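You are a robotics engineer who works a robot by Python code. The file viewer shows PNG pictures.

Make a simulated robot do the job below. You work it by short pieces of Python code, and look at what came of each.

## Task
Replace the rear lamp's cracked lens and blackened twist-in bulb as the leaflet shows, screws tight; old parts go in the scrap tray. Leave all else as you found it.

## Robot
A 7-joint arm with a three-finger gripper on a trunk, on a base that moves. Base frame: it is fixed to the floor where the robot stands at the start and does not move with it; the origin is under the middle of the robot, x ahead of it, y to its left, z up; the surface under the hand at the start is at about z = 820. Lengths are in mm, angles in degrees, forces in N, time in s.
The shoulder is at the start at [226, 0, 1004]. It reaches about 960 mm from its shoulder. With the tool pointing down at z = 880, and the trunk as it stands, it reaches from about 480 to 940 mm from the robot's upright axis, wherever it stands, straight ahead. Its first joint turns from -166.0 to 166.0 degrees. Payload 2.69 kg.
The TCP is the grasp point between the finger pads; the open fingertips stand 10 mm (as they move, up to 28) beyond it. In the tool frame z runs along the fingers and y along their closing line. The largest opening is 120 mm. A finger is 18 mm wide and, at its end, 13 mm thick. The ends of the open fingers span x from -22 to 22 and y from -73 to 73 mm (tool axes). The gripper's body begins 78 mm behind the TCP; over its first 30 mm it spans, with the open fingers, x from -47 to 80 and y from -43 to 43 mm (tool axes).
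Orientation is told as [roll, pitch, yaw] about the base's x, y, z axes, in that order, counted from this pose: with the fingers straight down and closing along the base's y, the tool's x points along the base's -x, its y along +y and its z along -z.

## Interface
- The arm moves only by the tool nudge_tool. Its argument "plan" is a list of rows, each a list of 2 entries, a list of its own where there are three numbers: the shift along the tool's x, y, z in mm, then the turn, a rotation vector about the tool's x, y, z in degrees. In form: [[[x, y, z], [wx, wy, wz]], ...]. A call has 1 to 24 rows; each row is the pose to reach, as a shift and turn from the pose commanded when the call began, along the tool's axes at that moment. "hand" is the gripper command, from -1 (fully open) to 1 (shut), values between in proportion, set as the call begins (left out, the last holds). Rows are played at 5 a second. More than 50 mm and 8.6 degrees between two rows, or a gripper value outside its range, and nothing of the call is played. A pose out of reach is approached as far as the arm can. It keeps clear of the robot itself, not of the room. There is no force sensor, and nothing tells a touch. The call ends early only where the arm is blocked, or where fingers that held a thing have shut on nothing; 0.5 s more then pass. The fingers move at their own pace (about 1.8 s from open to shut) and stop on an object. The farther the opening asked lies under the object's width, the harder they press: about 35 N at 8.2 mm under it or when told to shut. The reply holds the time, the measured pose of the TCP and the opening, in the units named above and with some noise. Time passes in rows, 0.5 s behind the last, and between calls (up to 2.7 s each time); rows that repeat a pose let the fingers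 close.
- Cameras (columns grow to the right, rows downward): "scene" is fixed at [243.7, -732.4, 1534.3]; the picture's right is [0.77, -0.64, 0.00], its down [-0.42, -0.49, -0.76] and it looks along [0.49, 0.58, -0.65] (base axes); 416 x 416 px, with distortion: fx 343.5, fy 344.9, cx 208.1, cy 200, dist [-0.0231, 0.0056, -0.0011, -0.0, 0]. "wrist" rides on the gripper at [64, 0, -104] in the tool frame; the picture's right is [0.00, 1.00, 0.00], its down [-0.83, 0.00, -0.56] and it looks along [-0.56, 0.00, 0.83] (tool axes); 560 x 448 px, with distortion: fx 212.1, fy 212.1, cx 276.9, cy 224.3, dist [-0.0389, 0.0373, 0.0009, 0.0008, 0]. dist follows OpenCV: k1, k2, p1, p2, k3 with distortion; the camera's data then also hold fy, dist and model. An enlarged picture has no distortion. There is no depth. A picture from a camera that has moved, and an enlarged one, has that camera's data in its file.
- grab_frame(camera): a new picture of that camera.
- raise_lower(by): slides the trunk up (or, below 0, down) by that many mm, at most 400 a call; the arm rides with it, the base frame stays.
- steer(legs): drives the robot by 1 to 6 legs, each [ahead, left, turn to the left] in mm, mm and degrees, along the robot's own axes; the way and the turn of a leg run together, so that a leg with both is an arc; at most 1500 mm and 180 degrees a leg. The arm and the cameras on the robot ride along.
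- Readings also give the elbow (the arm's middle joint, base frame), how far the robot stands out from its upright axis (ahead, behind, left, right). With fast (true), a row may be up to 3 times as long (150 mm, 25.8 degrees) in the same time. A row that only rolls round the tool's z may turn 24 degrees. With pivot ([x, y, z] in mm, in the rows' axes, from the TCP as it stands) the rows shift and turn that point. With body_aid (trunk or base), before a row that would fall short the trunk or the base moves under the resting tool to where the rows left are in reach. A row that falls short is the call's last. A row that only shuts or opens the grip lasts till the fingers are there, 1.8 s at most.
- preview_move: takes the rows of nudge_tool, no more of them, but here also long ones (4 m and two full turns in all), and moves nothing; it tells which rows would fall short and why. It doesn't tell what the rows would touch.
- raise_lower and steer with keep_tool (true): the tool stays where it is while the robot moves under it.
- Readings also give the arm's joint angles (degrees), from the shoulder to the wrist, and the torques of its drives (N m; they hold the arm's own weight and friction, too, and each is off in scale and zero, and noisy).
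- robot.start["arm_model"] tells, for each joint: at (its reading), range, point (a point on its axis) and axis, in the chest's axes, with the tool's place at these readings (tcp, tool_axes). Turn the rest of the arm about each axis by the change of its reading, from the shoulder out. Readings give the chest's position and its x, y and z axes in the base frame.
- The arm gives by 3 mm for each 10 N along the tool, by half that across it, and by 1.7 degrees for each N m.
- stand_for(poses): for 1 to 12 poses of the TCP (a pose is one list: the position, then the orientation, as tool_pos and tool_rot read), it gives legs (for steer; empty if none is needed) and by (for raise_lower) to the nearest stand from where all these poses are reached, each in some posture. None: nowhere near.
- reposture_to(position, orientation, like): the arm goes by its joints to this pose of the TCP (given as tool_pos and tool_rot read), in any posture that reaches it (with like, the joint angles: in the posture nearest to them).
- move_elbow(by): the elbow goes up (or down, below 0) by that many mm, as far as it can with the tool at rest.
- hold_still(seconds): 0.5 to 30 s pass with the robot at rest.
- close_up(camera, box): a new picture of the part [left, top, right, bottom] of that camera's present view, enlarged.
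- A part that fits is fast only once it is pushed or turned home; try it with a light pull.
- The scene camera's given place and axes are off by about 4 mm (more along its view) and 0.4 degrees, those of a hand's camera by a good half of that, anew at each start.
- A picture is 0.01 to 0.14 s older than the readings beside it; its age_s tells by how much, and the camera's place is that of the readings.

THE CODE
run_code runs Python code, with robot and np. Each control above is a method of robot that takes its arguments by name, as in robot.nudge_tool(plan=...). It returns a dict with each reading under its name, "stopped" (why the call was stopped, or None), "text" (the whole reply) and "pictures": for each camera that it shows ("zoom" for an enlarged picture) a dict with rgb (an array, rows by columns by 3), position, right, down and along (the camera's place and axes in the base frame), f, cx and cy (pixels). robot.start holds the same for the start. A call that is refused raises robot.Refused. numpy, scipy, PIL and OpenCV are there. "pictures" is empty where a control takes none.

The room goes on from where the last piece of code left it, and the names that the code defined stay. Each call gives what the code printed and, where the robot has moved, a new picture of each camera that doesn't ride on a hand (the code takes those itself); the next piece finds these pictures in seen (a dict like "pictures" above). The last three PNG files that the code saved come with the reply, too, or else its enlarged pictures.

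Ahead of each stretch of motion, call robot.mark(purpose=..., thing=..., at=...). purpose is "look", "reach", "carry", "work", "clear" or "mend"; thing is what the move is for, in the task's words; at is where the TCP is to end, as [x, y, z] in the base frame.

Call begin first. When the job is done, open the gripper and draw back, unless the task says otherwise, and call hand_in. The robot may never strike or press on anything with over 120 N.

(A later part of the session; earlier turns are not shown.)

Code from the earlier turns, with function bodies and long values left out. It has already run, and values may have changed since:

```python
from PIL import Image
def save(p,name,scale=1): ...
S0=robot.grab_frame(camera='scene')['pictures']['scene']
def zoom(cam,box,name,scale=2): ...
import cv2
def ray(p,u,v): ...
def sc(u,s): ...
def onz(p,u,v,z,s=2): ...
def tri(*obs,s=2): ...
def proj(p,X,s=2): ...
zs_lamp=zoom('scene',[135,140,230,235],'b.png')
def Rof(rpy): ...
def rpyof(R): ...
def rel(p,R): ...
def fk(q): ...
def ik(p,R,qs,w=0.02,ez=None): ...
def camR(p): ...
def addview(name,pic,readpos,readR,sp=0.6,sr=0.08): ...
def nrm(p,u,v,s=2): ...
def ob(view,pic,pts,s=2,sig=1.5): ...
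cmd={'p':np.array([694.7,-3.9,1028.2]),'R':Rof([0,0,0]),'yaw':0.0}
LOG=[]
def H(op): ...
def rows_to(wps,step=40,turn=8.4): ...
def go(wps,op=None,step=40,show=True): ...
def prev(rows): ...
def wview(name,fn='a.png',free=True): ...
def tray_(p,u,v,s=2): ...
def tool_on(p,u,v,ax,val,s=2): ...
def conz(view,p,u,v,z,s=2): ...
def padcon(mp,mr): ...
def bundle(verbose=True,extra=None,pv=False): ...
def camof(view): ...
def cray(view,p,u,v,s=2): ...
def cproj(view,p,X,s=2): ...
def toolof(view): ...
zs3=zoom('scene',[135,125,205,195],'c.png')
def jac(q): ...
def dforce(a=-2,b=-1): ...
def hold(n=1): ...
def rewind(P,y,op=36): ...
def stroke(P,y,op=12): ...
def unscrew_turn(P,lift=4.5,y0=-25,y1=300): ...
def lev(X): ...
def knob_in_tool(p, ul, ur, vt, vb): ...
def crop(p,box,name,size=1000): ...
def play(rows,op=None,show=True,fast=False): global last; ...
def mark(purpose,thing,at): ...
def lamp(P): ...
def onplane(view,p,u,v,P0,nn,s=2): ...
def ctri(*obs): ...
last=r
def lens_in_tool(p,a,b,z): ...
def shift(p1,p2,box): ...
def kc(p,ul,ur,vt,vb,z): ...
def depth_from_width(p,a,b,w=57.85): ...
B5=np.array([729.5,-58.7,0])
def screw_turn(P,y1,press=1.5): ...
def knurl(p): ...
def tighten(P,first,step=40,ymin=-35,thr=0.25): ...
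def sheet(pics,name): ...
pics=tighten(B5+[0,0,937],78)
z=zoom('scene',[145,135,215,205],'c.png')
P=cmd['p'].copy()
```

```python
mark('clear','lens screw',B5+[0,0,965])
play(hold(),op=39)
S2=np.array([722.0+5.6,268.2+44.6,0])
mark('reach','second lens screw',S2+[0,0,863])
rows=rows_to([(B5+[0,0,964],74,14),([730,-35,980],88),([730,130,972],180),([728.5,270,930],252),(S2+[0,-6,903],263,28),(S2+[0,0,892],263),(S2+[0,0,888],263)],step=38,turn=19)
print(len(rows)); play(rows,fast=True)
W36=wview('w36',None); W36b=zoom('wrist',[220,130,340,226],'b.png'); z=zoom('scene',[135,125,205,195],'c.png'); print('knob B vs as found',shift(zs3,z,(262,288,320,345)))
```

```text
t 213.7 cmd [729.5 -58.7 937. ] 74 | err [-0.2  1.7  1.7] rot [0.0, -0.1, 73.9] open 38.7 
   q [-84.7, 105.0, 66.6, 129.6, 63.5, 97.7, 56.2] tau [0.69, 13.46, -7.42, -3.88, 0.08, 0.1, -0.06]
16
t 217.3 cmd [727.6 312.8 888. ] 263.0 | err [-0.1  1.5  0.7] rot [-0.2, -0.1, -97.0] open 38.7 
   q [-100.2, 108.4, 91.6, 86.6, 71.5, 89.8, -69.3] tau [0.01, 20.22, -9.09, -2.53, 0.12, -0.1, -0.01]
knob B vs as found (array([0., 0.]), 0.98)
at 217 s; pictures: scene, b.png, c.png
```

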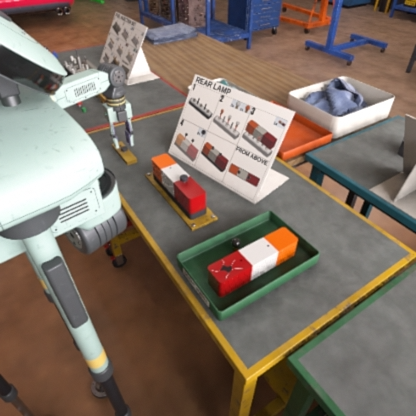

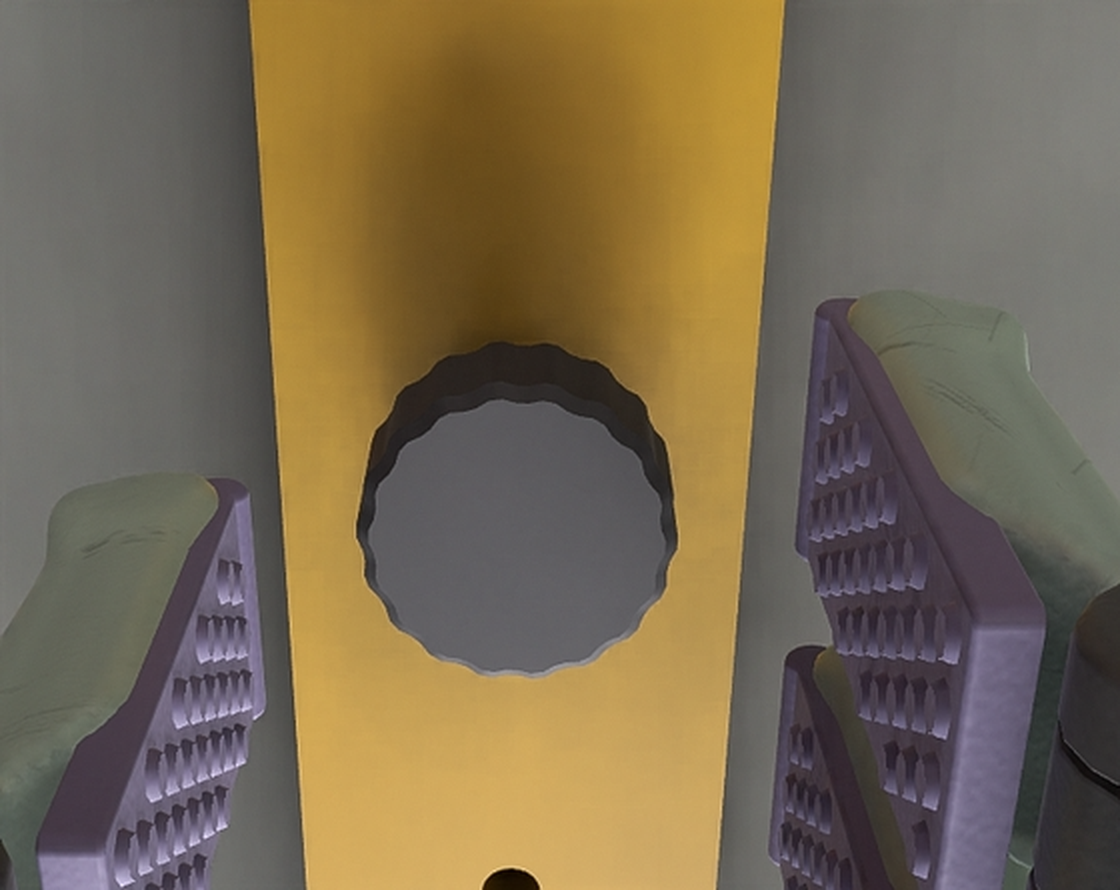

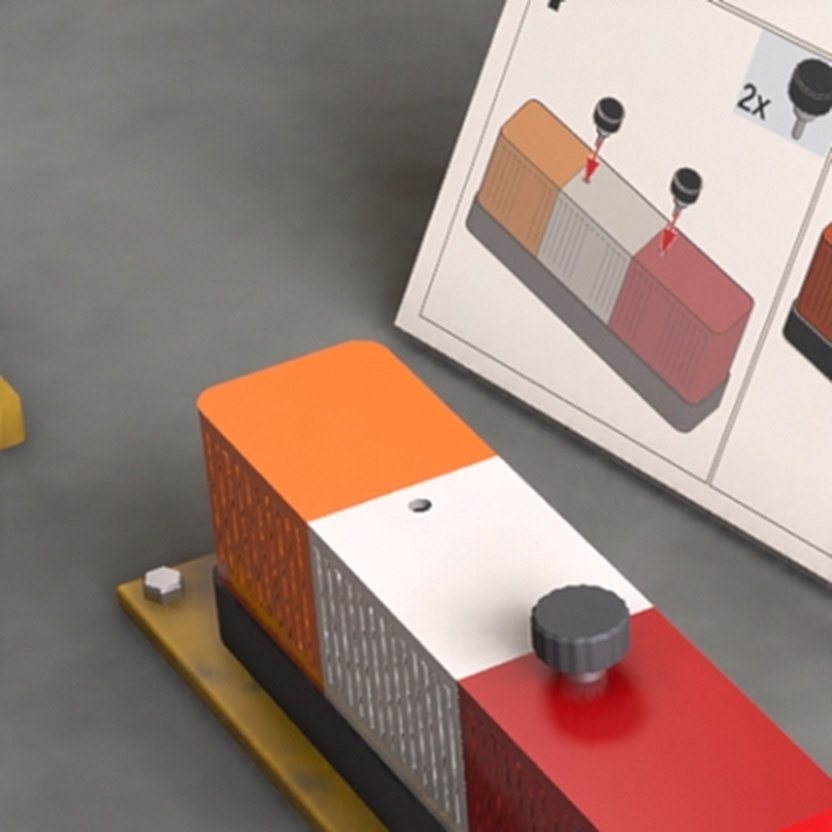

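```python
t=kc(W36b,371,665,398,671,36.3); d=cmd['R']@(t-[-1.2,0.55,0]); print(t,d); assert np.linalg.norm(d)<3
S2=S2+0.6*d
go([(S2+[0,0,863],263)],step=9)
zoom('wrist',[220,130,340,226],'a.png')
play(hold(),op=12)
A2=np.array([740.7,27.2,0])
mark('carry','second lens screw',A2+[0,0,940])
go([(S2+[0,0,880],263,9),(S2+[0,-3,905],263,26),([730,275,945],263),([735,170,985],263),([740,55,985],263),(A2+[0,3,976],263,27),(A2+[0,0,971],263),(A2+[0,0,969],263)],step=42)
W37=wview('w37',None); W37b=zoom('wrist',[220,130,340,226],'b.png'); zs37=zoom('scene',[135,125,205,195],'c.png'); crop(zs37,(150,155,270,275),'c.png')
```

```text
[-0.56 -0.26  0.  ] [-0.73  0.73  0.  ]
t 218.2 cmd [727.16 313.24 863.  ] 263.0 | err [1.94 0.26 0.  ] rot [-0.2, -0.1, -97.1] open 38.7 
   q [-100.3, 106.7, 93.3, 87.9, 73.2, 87.7, -69.8] tau [0.23, 20.16, -9.21, -2.94, 0.11, -0.02, 0.0]
t 219.1 cmd [727.16 313.24 863.  ] 263.0 | err [1.64 0.36 0.  ] rot [-0.3, -0.1, -97.0] open 24.1 
   q [-100.3, 106.7, 93.3, 87.9, 73.2, 87.7, -69.8] tau [0.93, 20.78, -9.28, -2.53, 0.05, -0.12, 0.04]
t 222.2 cmd [740.7  27.2 969. ] 263.0 | err [-1.1  1.1 -0.7] rot [-0.2, -0.1, -97.1] open 24.1 
   q [-93.4, 109.2, 67.7, 119.5, 61.9, 98.8, -115.2] tau [0.13, 13.79, -7.88, -4.24, 0.05, -0.01, 0.1]
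at 222 s; pictures: scene, a.png, b.png, c.png
```

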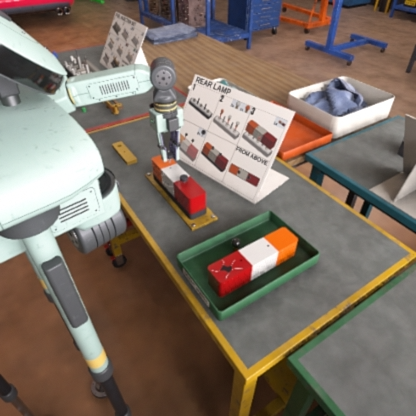

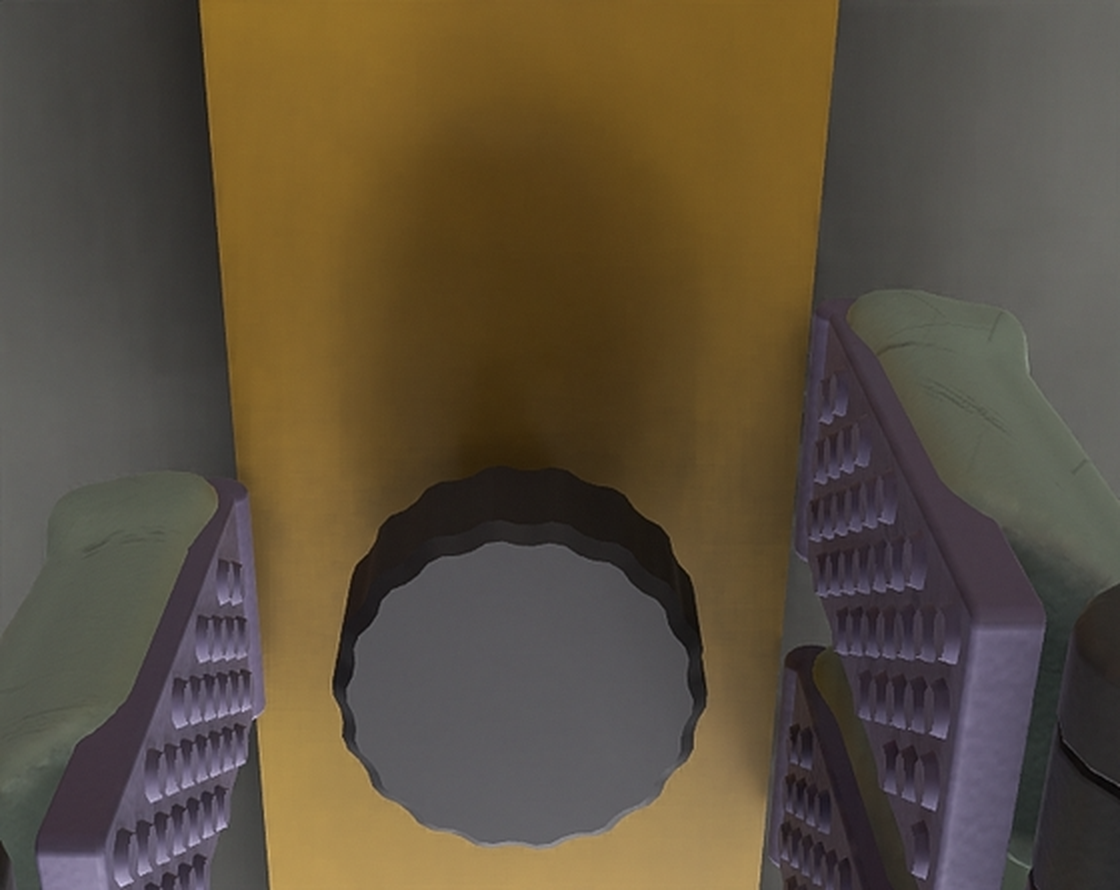

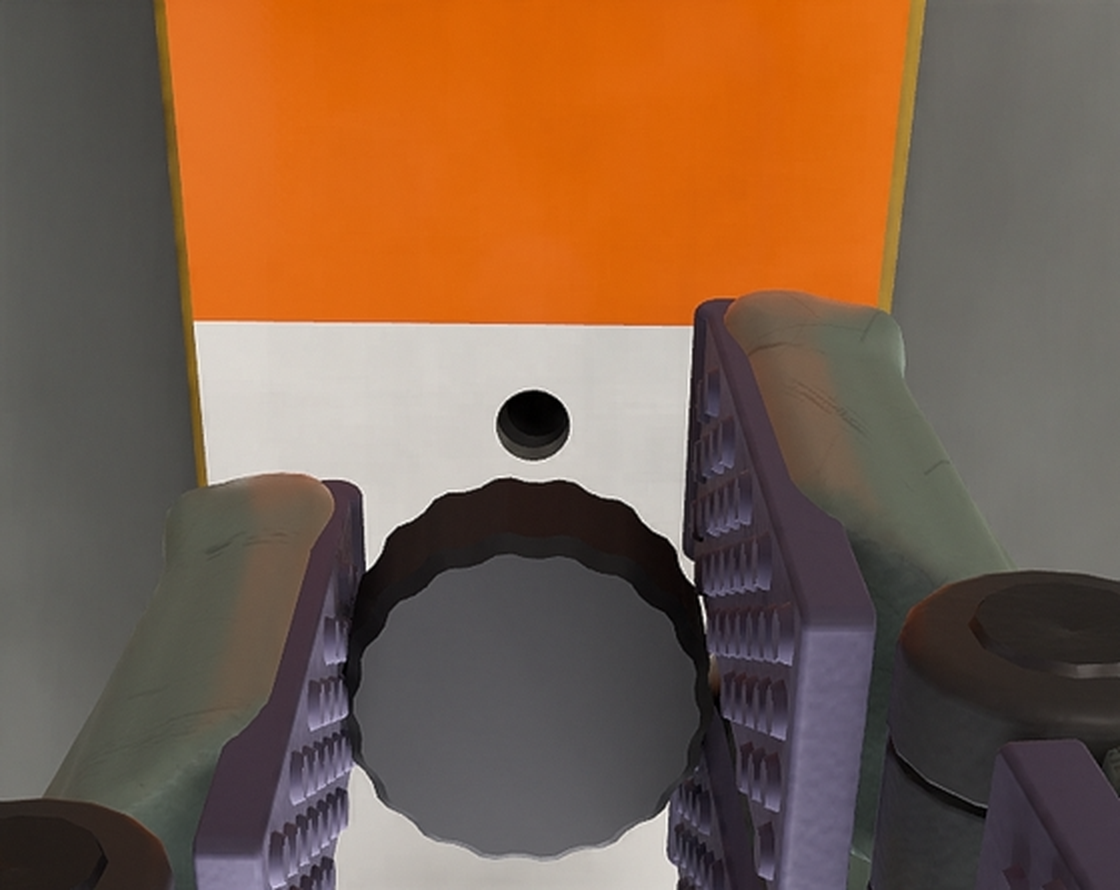

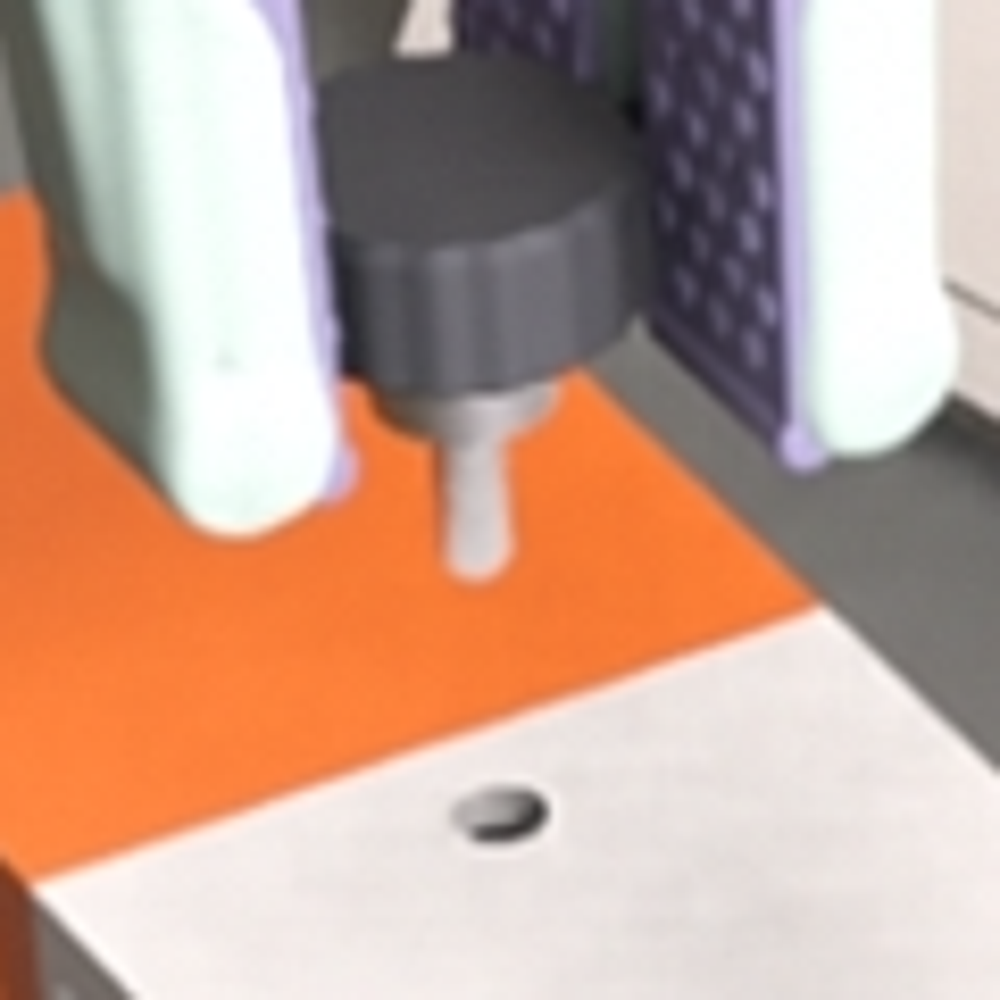

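```python
h=tool_on(W37b,533,425,2,59.6); d=cmd['R']@np.array([h[0]+1.2,h[1]-0.05,0]); print(h,d); assert np.linalg.norm(d)<2.5
A3=A2+0.65*d; n=len(LOG)-1
go([(A3+[0,0,956],263,13),(A3+[0,0,952],263),(A3+[0,0,945],263,2.4)]); F=dforce(n,-1); print(F)
W38b=zoom('wrist',[220,130,340,226],'b.png'); z=zoom('scene',[135,125,205,195],'c.png'); crop(z,(150,155,270,275),'c.png')
```

```text
[-0.11  0.94 59.6 ] [1.02 0.97 0.  ]
t 223.7 cmd [741.36  27.83 945.  ] 263.0 | err [ 0.44 -0.23 -0.4 ] rot [-0.2, -0.1, -97.1] open 24.1 
   q [-93.5, 107.8, 70.4, 121.5, 64.4, 96.6, -115.6] tau [0.31, 13.85, -7.64, -3.96, 0.1, 0.12, 0.06]
[-0.26 -0.09 -0.59 -0.08]
at 224 s; pictures: scene, b.png, c.png
```

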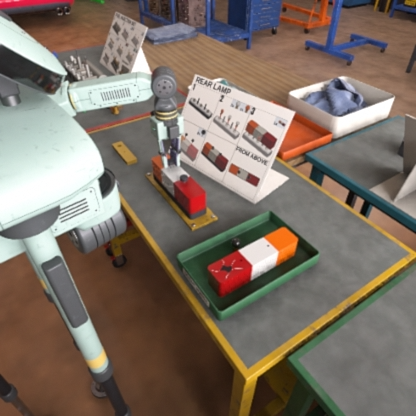

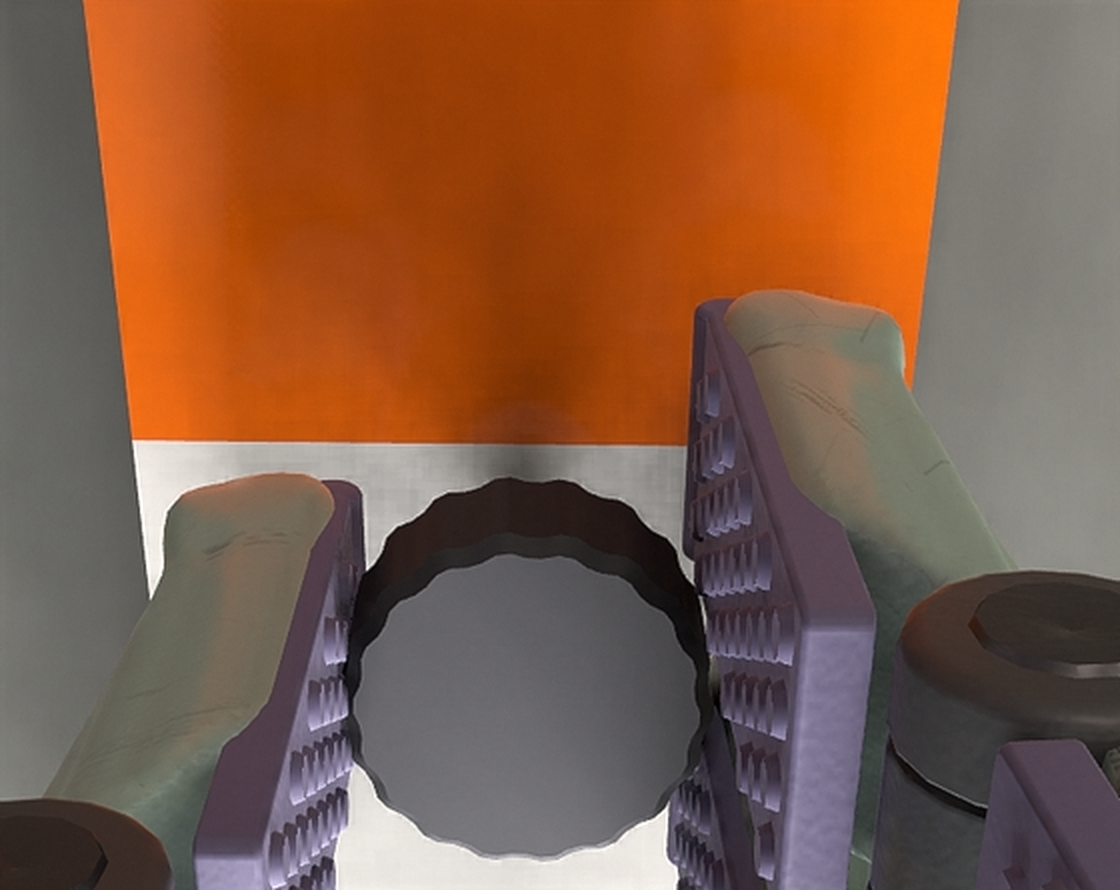

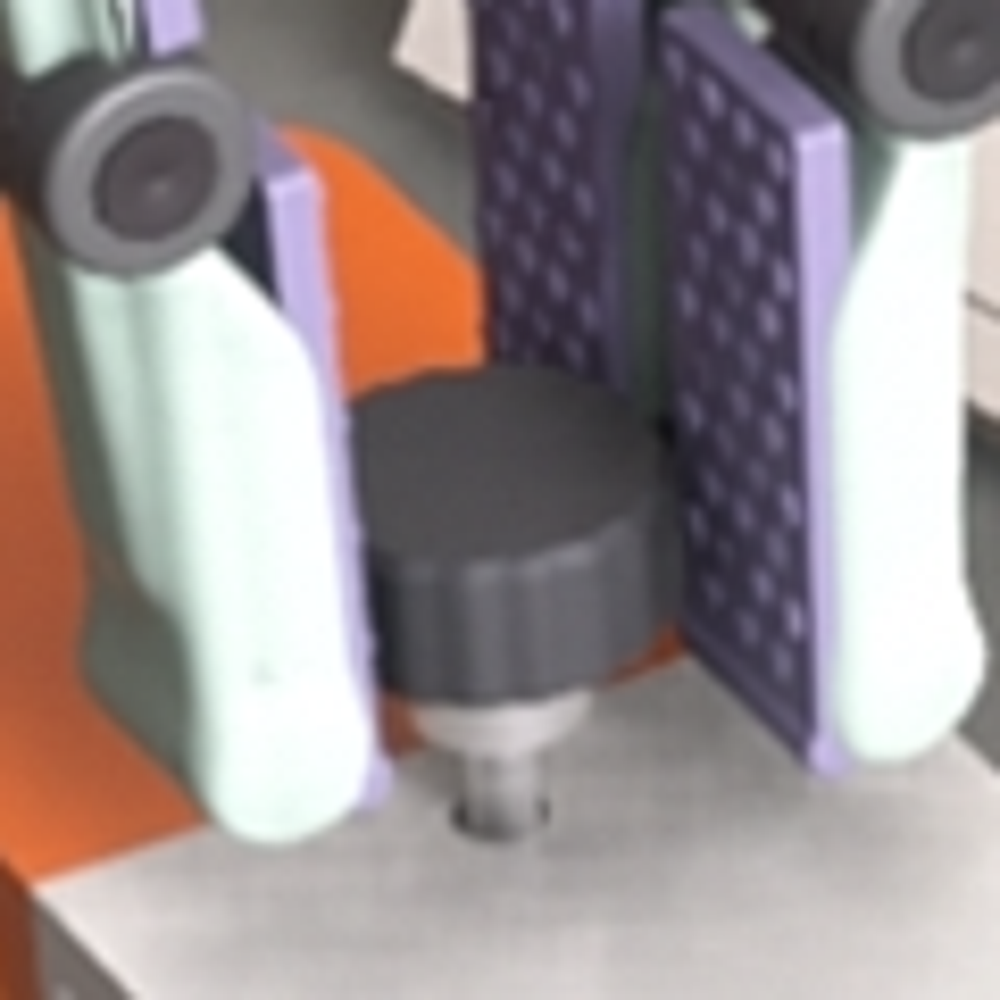

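```python
A5=np.array([740.5,27.0,0])
mark('work','second lens screw',A5+[0,0,937])
play(rows_to([(A5+[0,0,937.8],263,2.5),(A5+[0,0,937.8],-20)]))
rewind(A5+[0,0,940],308)
z=zoom('scene',[135,125,205,195],'a.png'); crop(z,(150,155,270,275),'a.png'); KA=[z]
tq,lag=screw_turn(cmd['p'].copy(),-20); print('torque',tq,'lag',lag)
rewind(A5+[0,0,939.3],308)
z=zoom('scene',[135,125,205,195],'b.png'); crop(z,(150,155,270,275),'b.png'); KA.append(z)
zoom('wrist',[220,130,340,226],'c.png');
```

```text
t 227.5 cmd [740.5  27.  937.8] -20.0 | err [1.1 0.9 1. ] rot [-0.2, 0.3, -20.0] open 24.1 
   q [-91.2, 101.5, 68.0, 122.0, 68.0, 102.1, 164.6] tau [0.16, 13.43, -6.39, -2.86, 0.81, -0.06, 0.08]
t 231.4 cmd [740.5  27.  940. ] 308.0 | err [ 0.6  0.5 -0.1] rot [0.2, 0.0, -51.7] open 37.0 
   q [-95.4, 112.1, 72.8, 122.2, 62.5, 91.7, -158.9] tau [-0.14, 13.23, -7.74, -4.05, 0.02, 0.03, 0.04]
t 235.7 cmd [740.5  27.  938.5] -20.0 | err [0.6 0.8 0.2] rot [-0.1, 0.1, -19.9] open 24.1 
   q [-91.5, 102.0, 68.2, 122.2, 67.7, 101.5, 164.7] tau [-0.18, 13.81, -7.14, -3.73, 0.93, 0.09, 0.06]
torque 0.06 lag 0.09999999999999432
t 240.0 cmd [740.5  27.  939.3] 308.0 | err [ 0.8  2.1 -0.9] rot [0.2, 0.0, -52.0] open 35.7 
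   q [-95.6, 112.4, 73.3, 122.4, 62.3, 91.1, -158.4] tau [0.36, 13.37, -8.19, -3.96, 0.12, 0.01, 0.02]
at 240 s; pictures: scene, a.png, b.png, c.png
```

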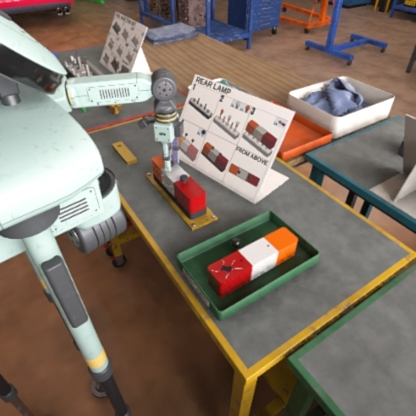

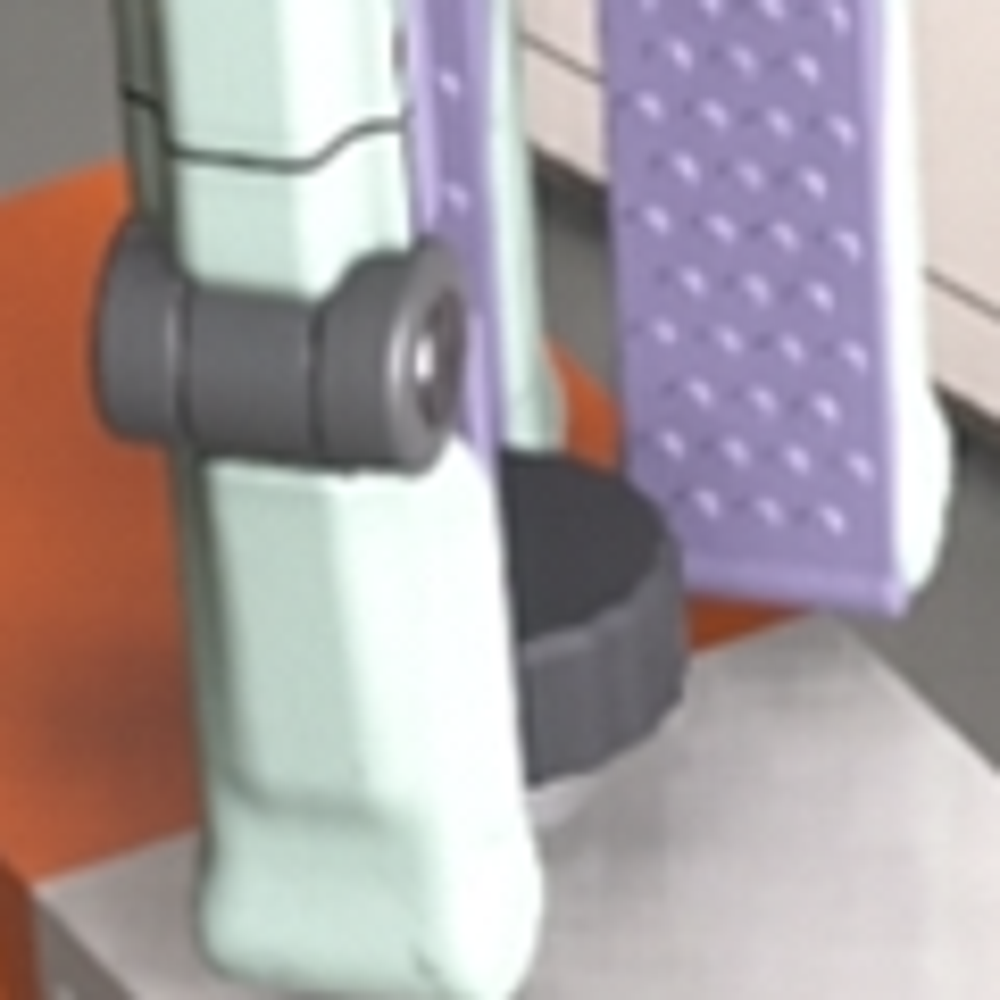

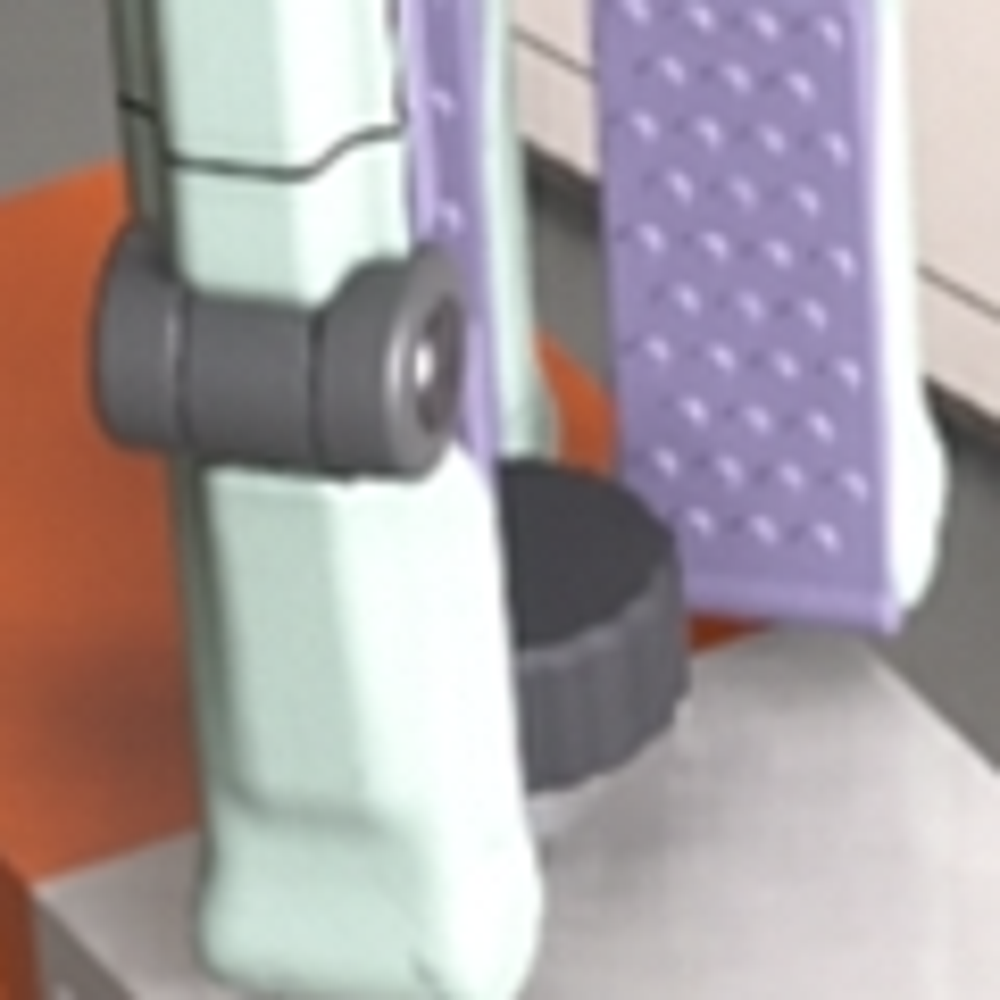

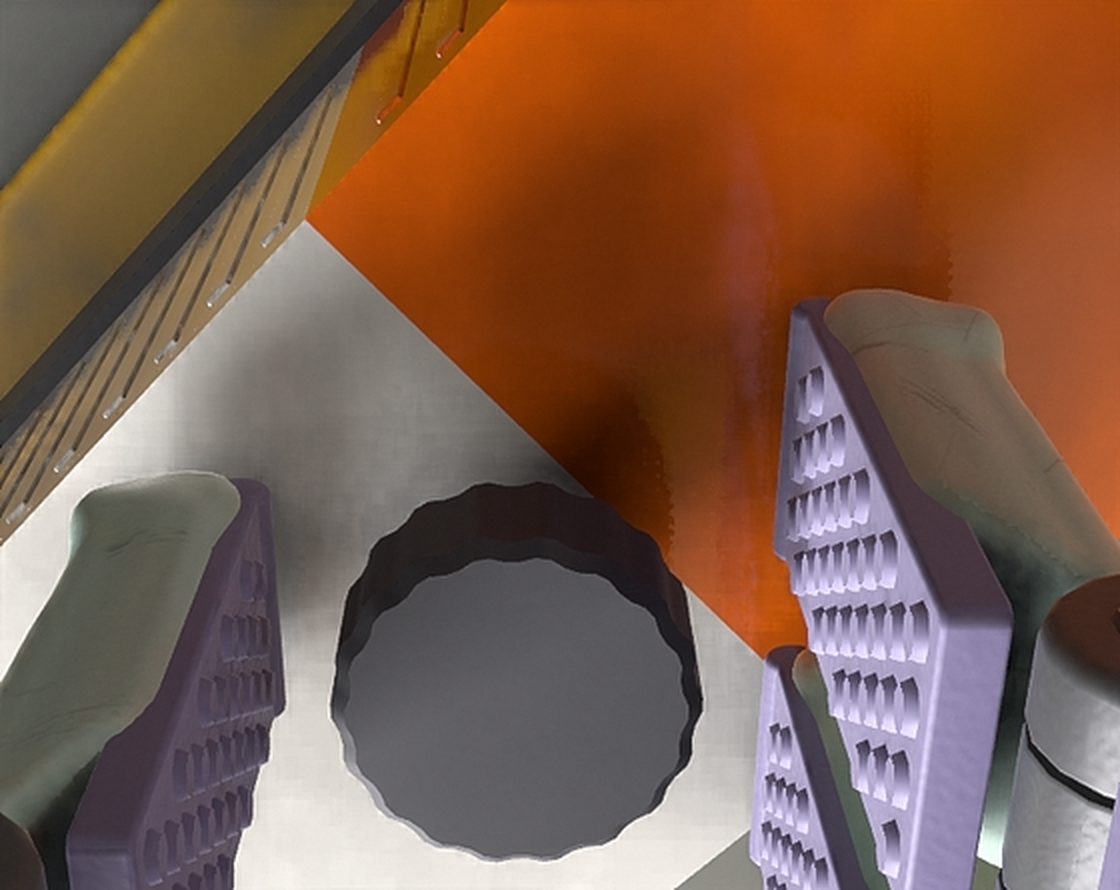

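```python
A5=np.array([740.1,26.7,0])
for k in range(2):
    tq,lag=screw_turn(np.r_[A5[:2],cmd['p'][2]],-20); print('torque',tq,'lag',lag)
    assert tq<0.2
    rewind(A5+[0,0,938.6-0.7*k],308)
pics=tighten(A5+[0,0,937],190,step=23,ymin=-20,thr=0.27); sheet(pics,'a.png')
```

```text
t 244.6 cmd [740.1  26.7 937.8] -20.0 | err [0.5 0.7 2.3] rot [-0.2, -0.1, -20.3] open 24.3 
   q [-90.6, 99.0, 66.8, 122.3, 69.2, 104.1, 164.0] tau [0.88, 14.48, -8.54, -3.15, 0.1, 0.12, 0.02]
torque 0.02 lag -0.30000000000001137
t 248.7 cmd [740.1  26.7 938.6] 308.0 | err [1.  0.8 1.8] rot [0.2, 0.1, -51.9] open 35.6 
   q [-95.6, 112.8, 73.4, 122.5, 62.3, 90.8, -158.5] tau [0.0, 13.12, -7.97, -4.1, 0.07, 0.03, 0.04]
t 253.0 cmd [740.1  26.7 937.1] -20.0 | err [-0.8  1.  -0.2] rot [-0.2, 0.1, -19.9] open 23.6 
   q [-90.5, 98.9, 66.9, 122.3, 69.3, 104.1, 163.6] tau [0.65, 14.72, -8.02, -3.1, 0.16, 0.09, 0.03]
torque 0.03 lag 0.09999999999999432
t 257.1 cmd [740.1  26.7 937.9] 308.0 | err [-1.1  1.4 -0.7] rot [0.0, 0.0, -51.8] open 35.9 
   q [-95.7, 112.5, 73.4, 122.5, 62.3, 91.0, -158.6] tau [0.73, 13.1, -7.64, -4.27, 0.23, 0.01, 0.02]
118.0 torque 0.18 lag 0.1 open 24.4
95.0 torque 0.27 lag 0.3 open 24.1
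72.0 torque 0.4 lag 0.8 open 24.1
at 262 s; pictures: scene, a.png
```

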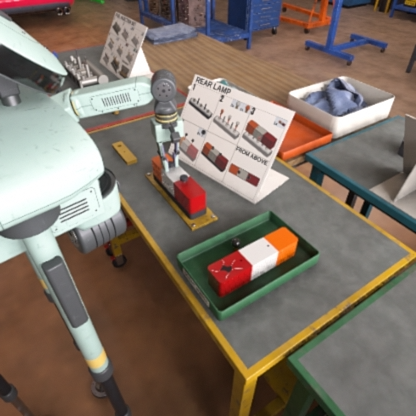

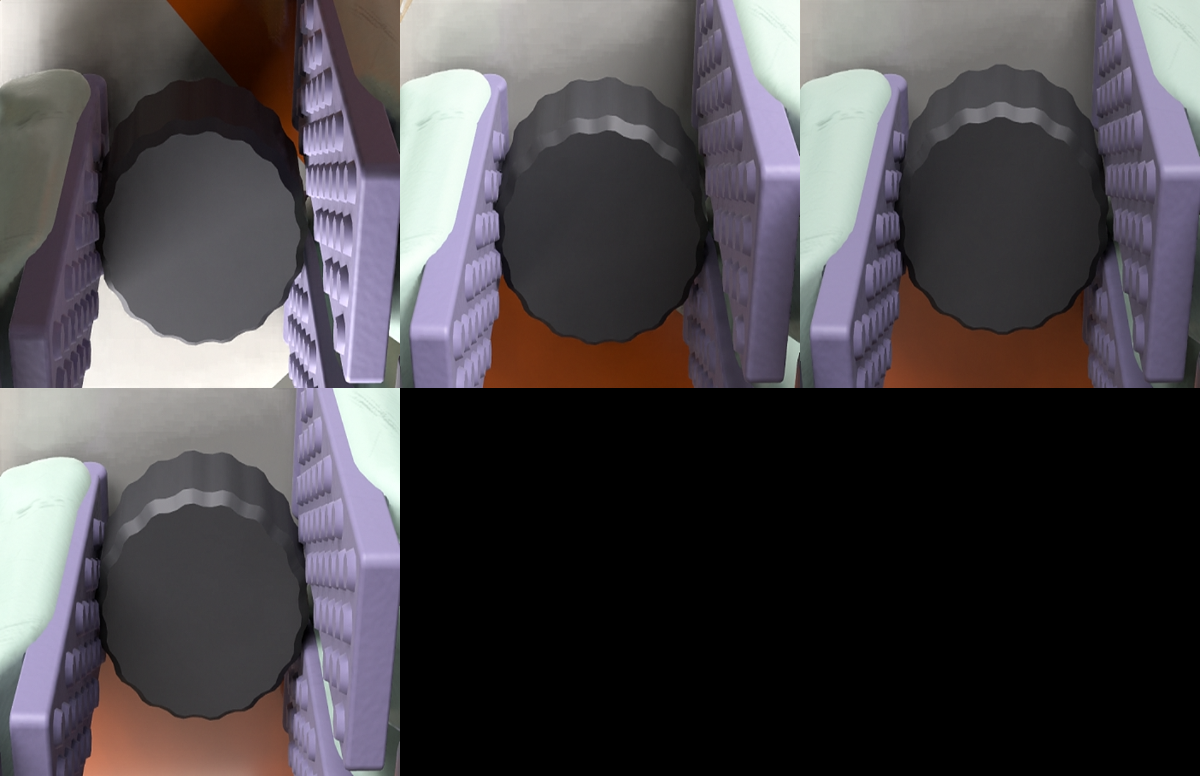

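```python
P=cmd['p'].copy(); play([(P,62)]); pics.append(zoom('wrist',[245,170,307,230],'a.png')); sheet(pics[-3:],'a.png')
```

```text
t 262.1 cmd [740.1  26.7 937. ] 62 | err [ 1.4 -0.5  0.9] rot [-0.4, 0.0, 62.5] open 24.1 
   q [-92.8, 104.6, 69.7, 122.5, 66.6, 98.2, 83.4] tau [-0.11, 14.48, -7.63, -2.71, -0.62, 1.16, 0.25]
at 262 s; pictures: scene, a.png
```

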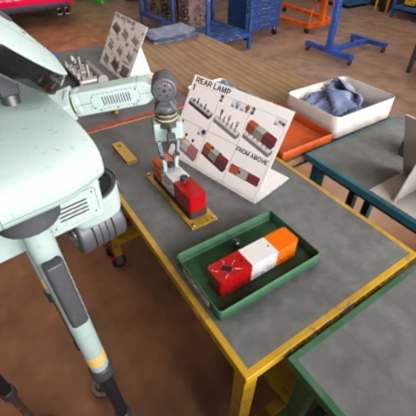

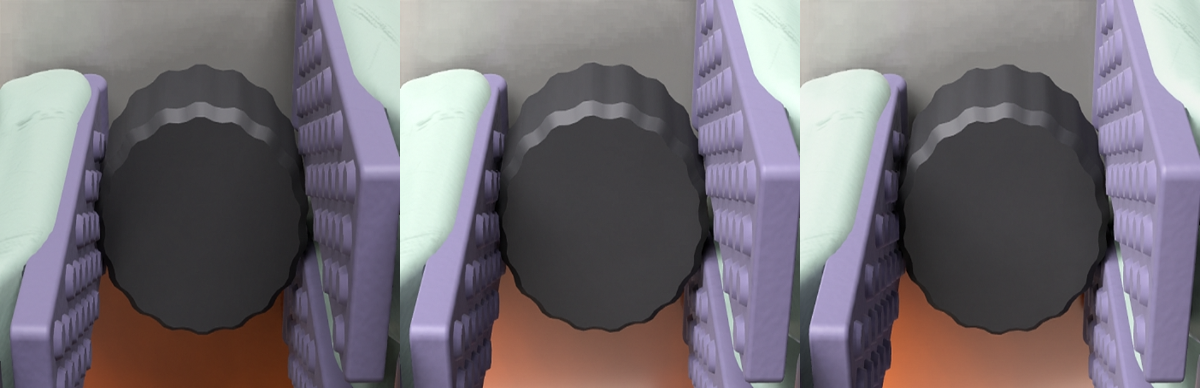

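```python
mark('clear','second lens screw',[690,90,1040])
play(hold(),op=45)
go([([740,27,975],62,20),([690,90,1040],62)],step=30,op=120)
zf=zoom('scene',[135,140,230,235],'a.png')
print('vs as found: knob A, knob B, lens ends',[shift(zs_lamp,zf,b) for b in [(134,88,174,126),(193,148,235,186),(66,72,90,100),(230,310,262,330)]])
zoom('scene',[170,185,330,345],'b.png')
Sf=robot.grab_frame(camera='scene')['pictures']['scene']
Image.fromarray(np.concatenate([S0['rgb'],Sf['rgb']],1).astype(np.uint8)).resize((1664,832),Image.LANCZOS).save('c.png')
```

```text
t 262.8 cmd [740.1  26.7 937. ] 62 | err [ 1.4 -0.5  0.2] rot [0.3, 0.0, 62.0] open 44.1 
   q [-92.6, 104.7, 69.8, 122.4, 66.6, 98.6, 83.9] tau [0.82, 14.03, -8.1, -3.68, 0.09, 0.13, 0.02]
t 264.5 cmd [ 690.   90. 1040.] 62.0 | err [-0.2  0.9  0.7] rot [0.0, -0.1, 61.8] open 120.1 
   q [-103.8, 110.8, 58.9, 113.0, 57.3, 107.7, 97.9] tau [0.66, 14.69, -7.07, -4.63, 0.11, 0.16, 0.0]
vs as found: knob A, knob B, lens ends [(array([0., 0.]), 0.99), (array([0., 0.]), 1.0), (array([-0.67,  0.33]), 0.99), (array([-0.33,  0.  ]), 1.0)]
at 264 s; pictures: scene, a.png, b.png, c.png
```

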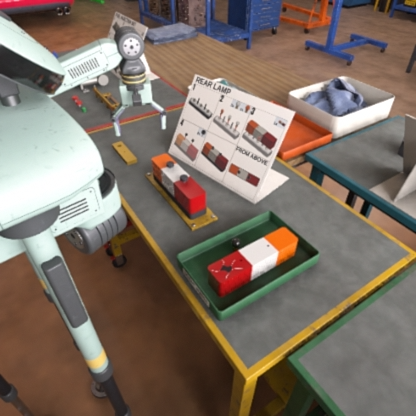

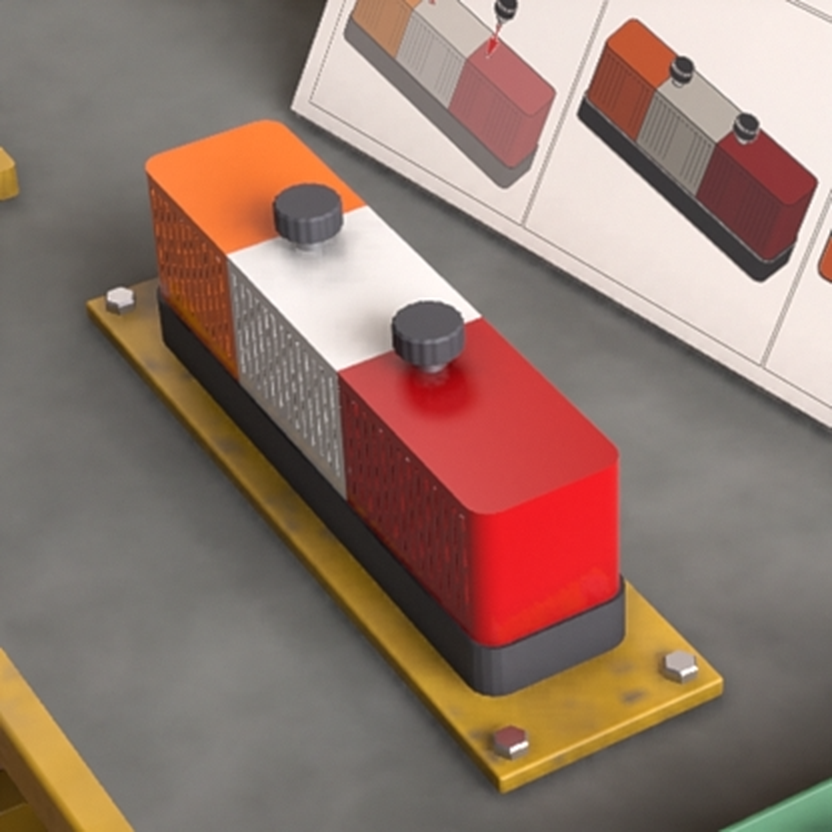

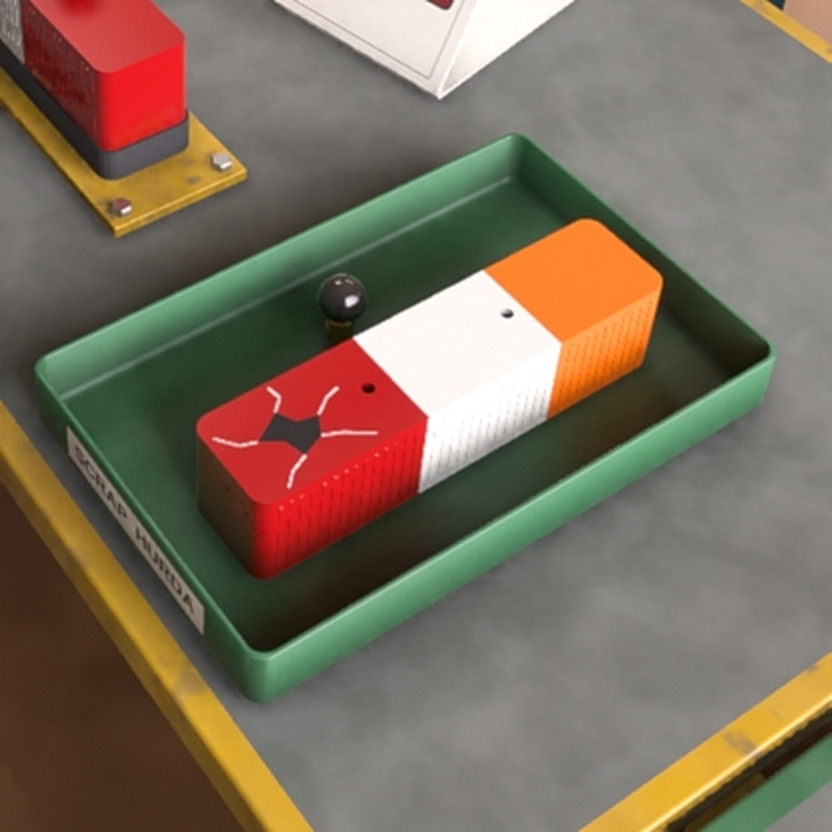

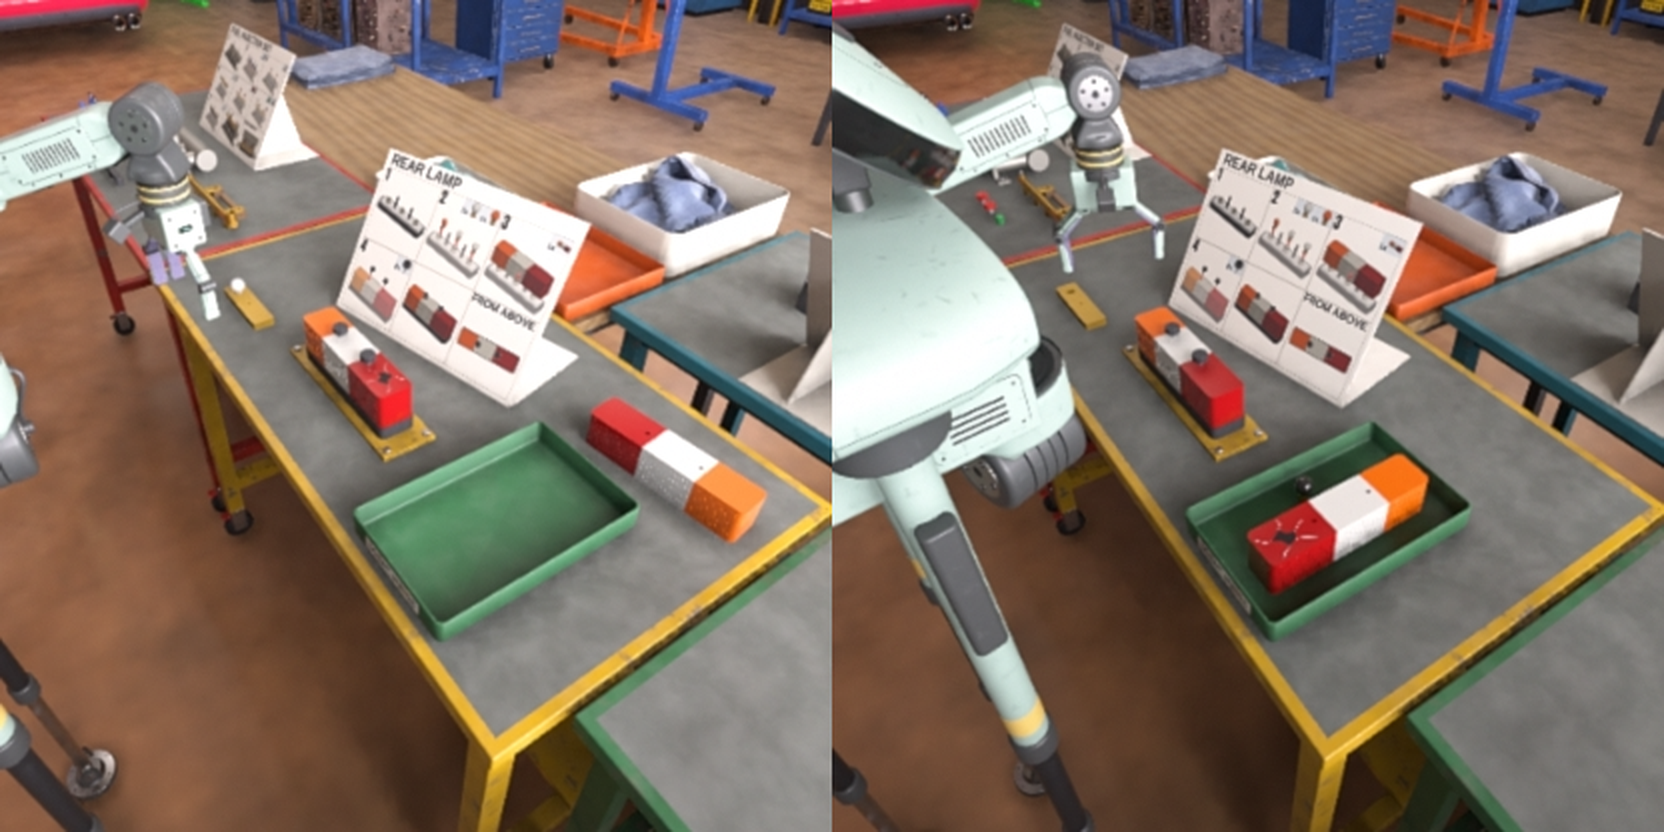

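Request:
hand_in()

```text
Handed in.
```

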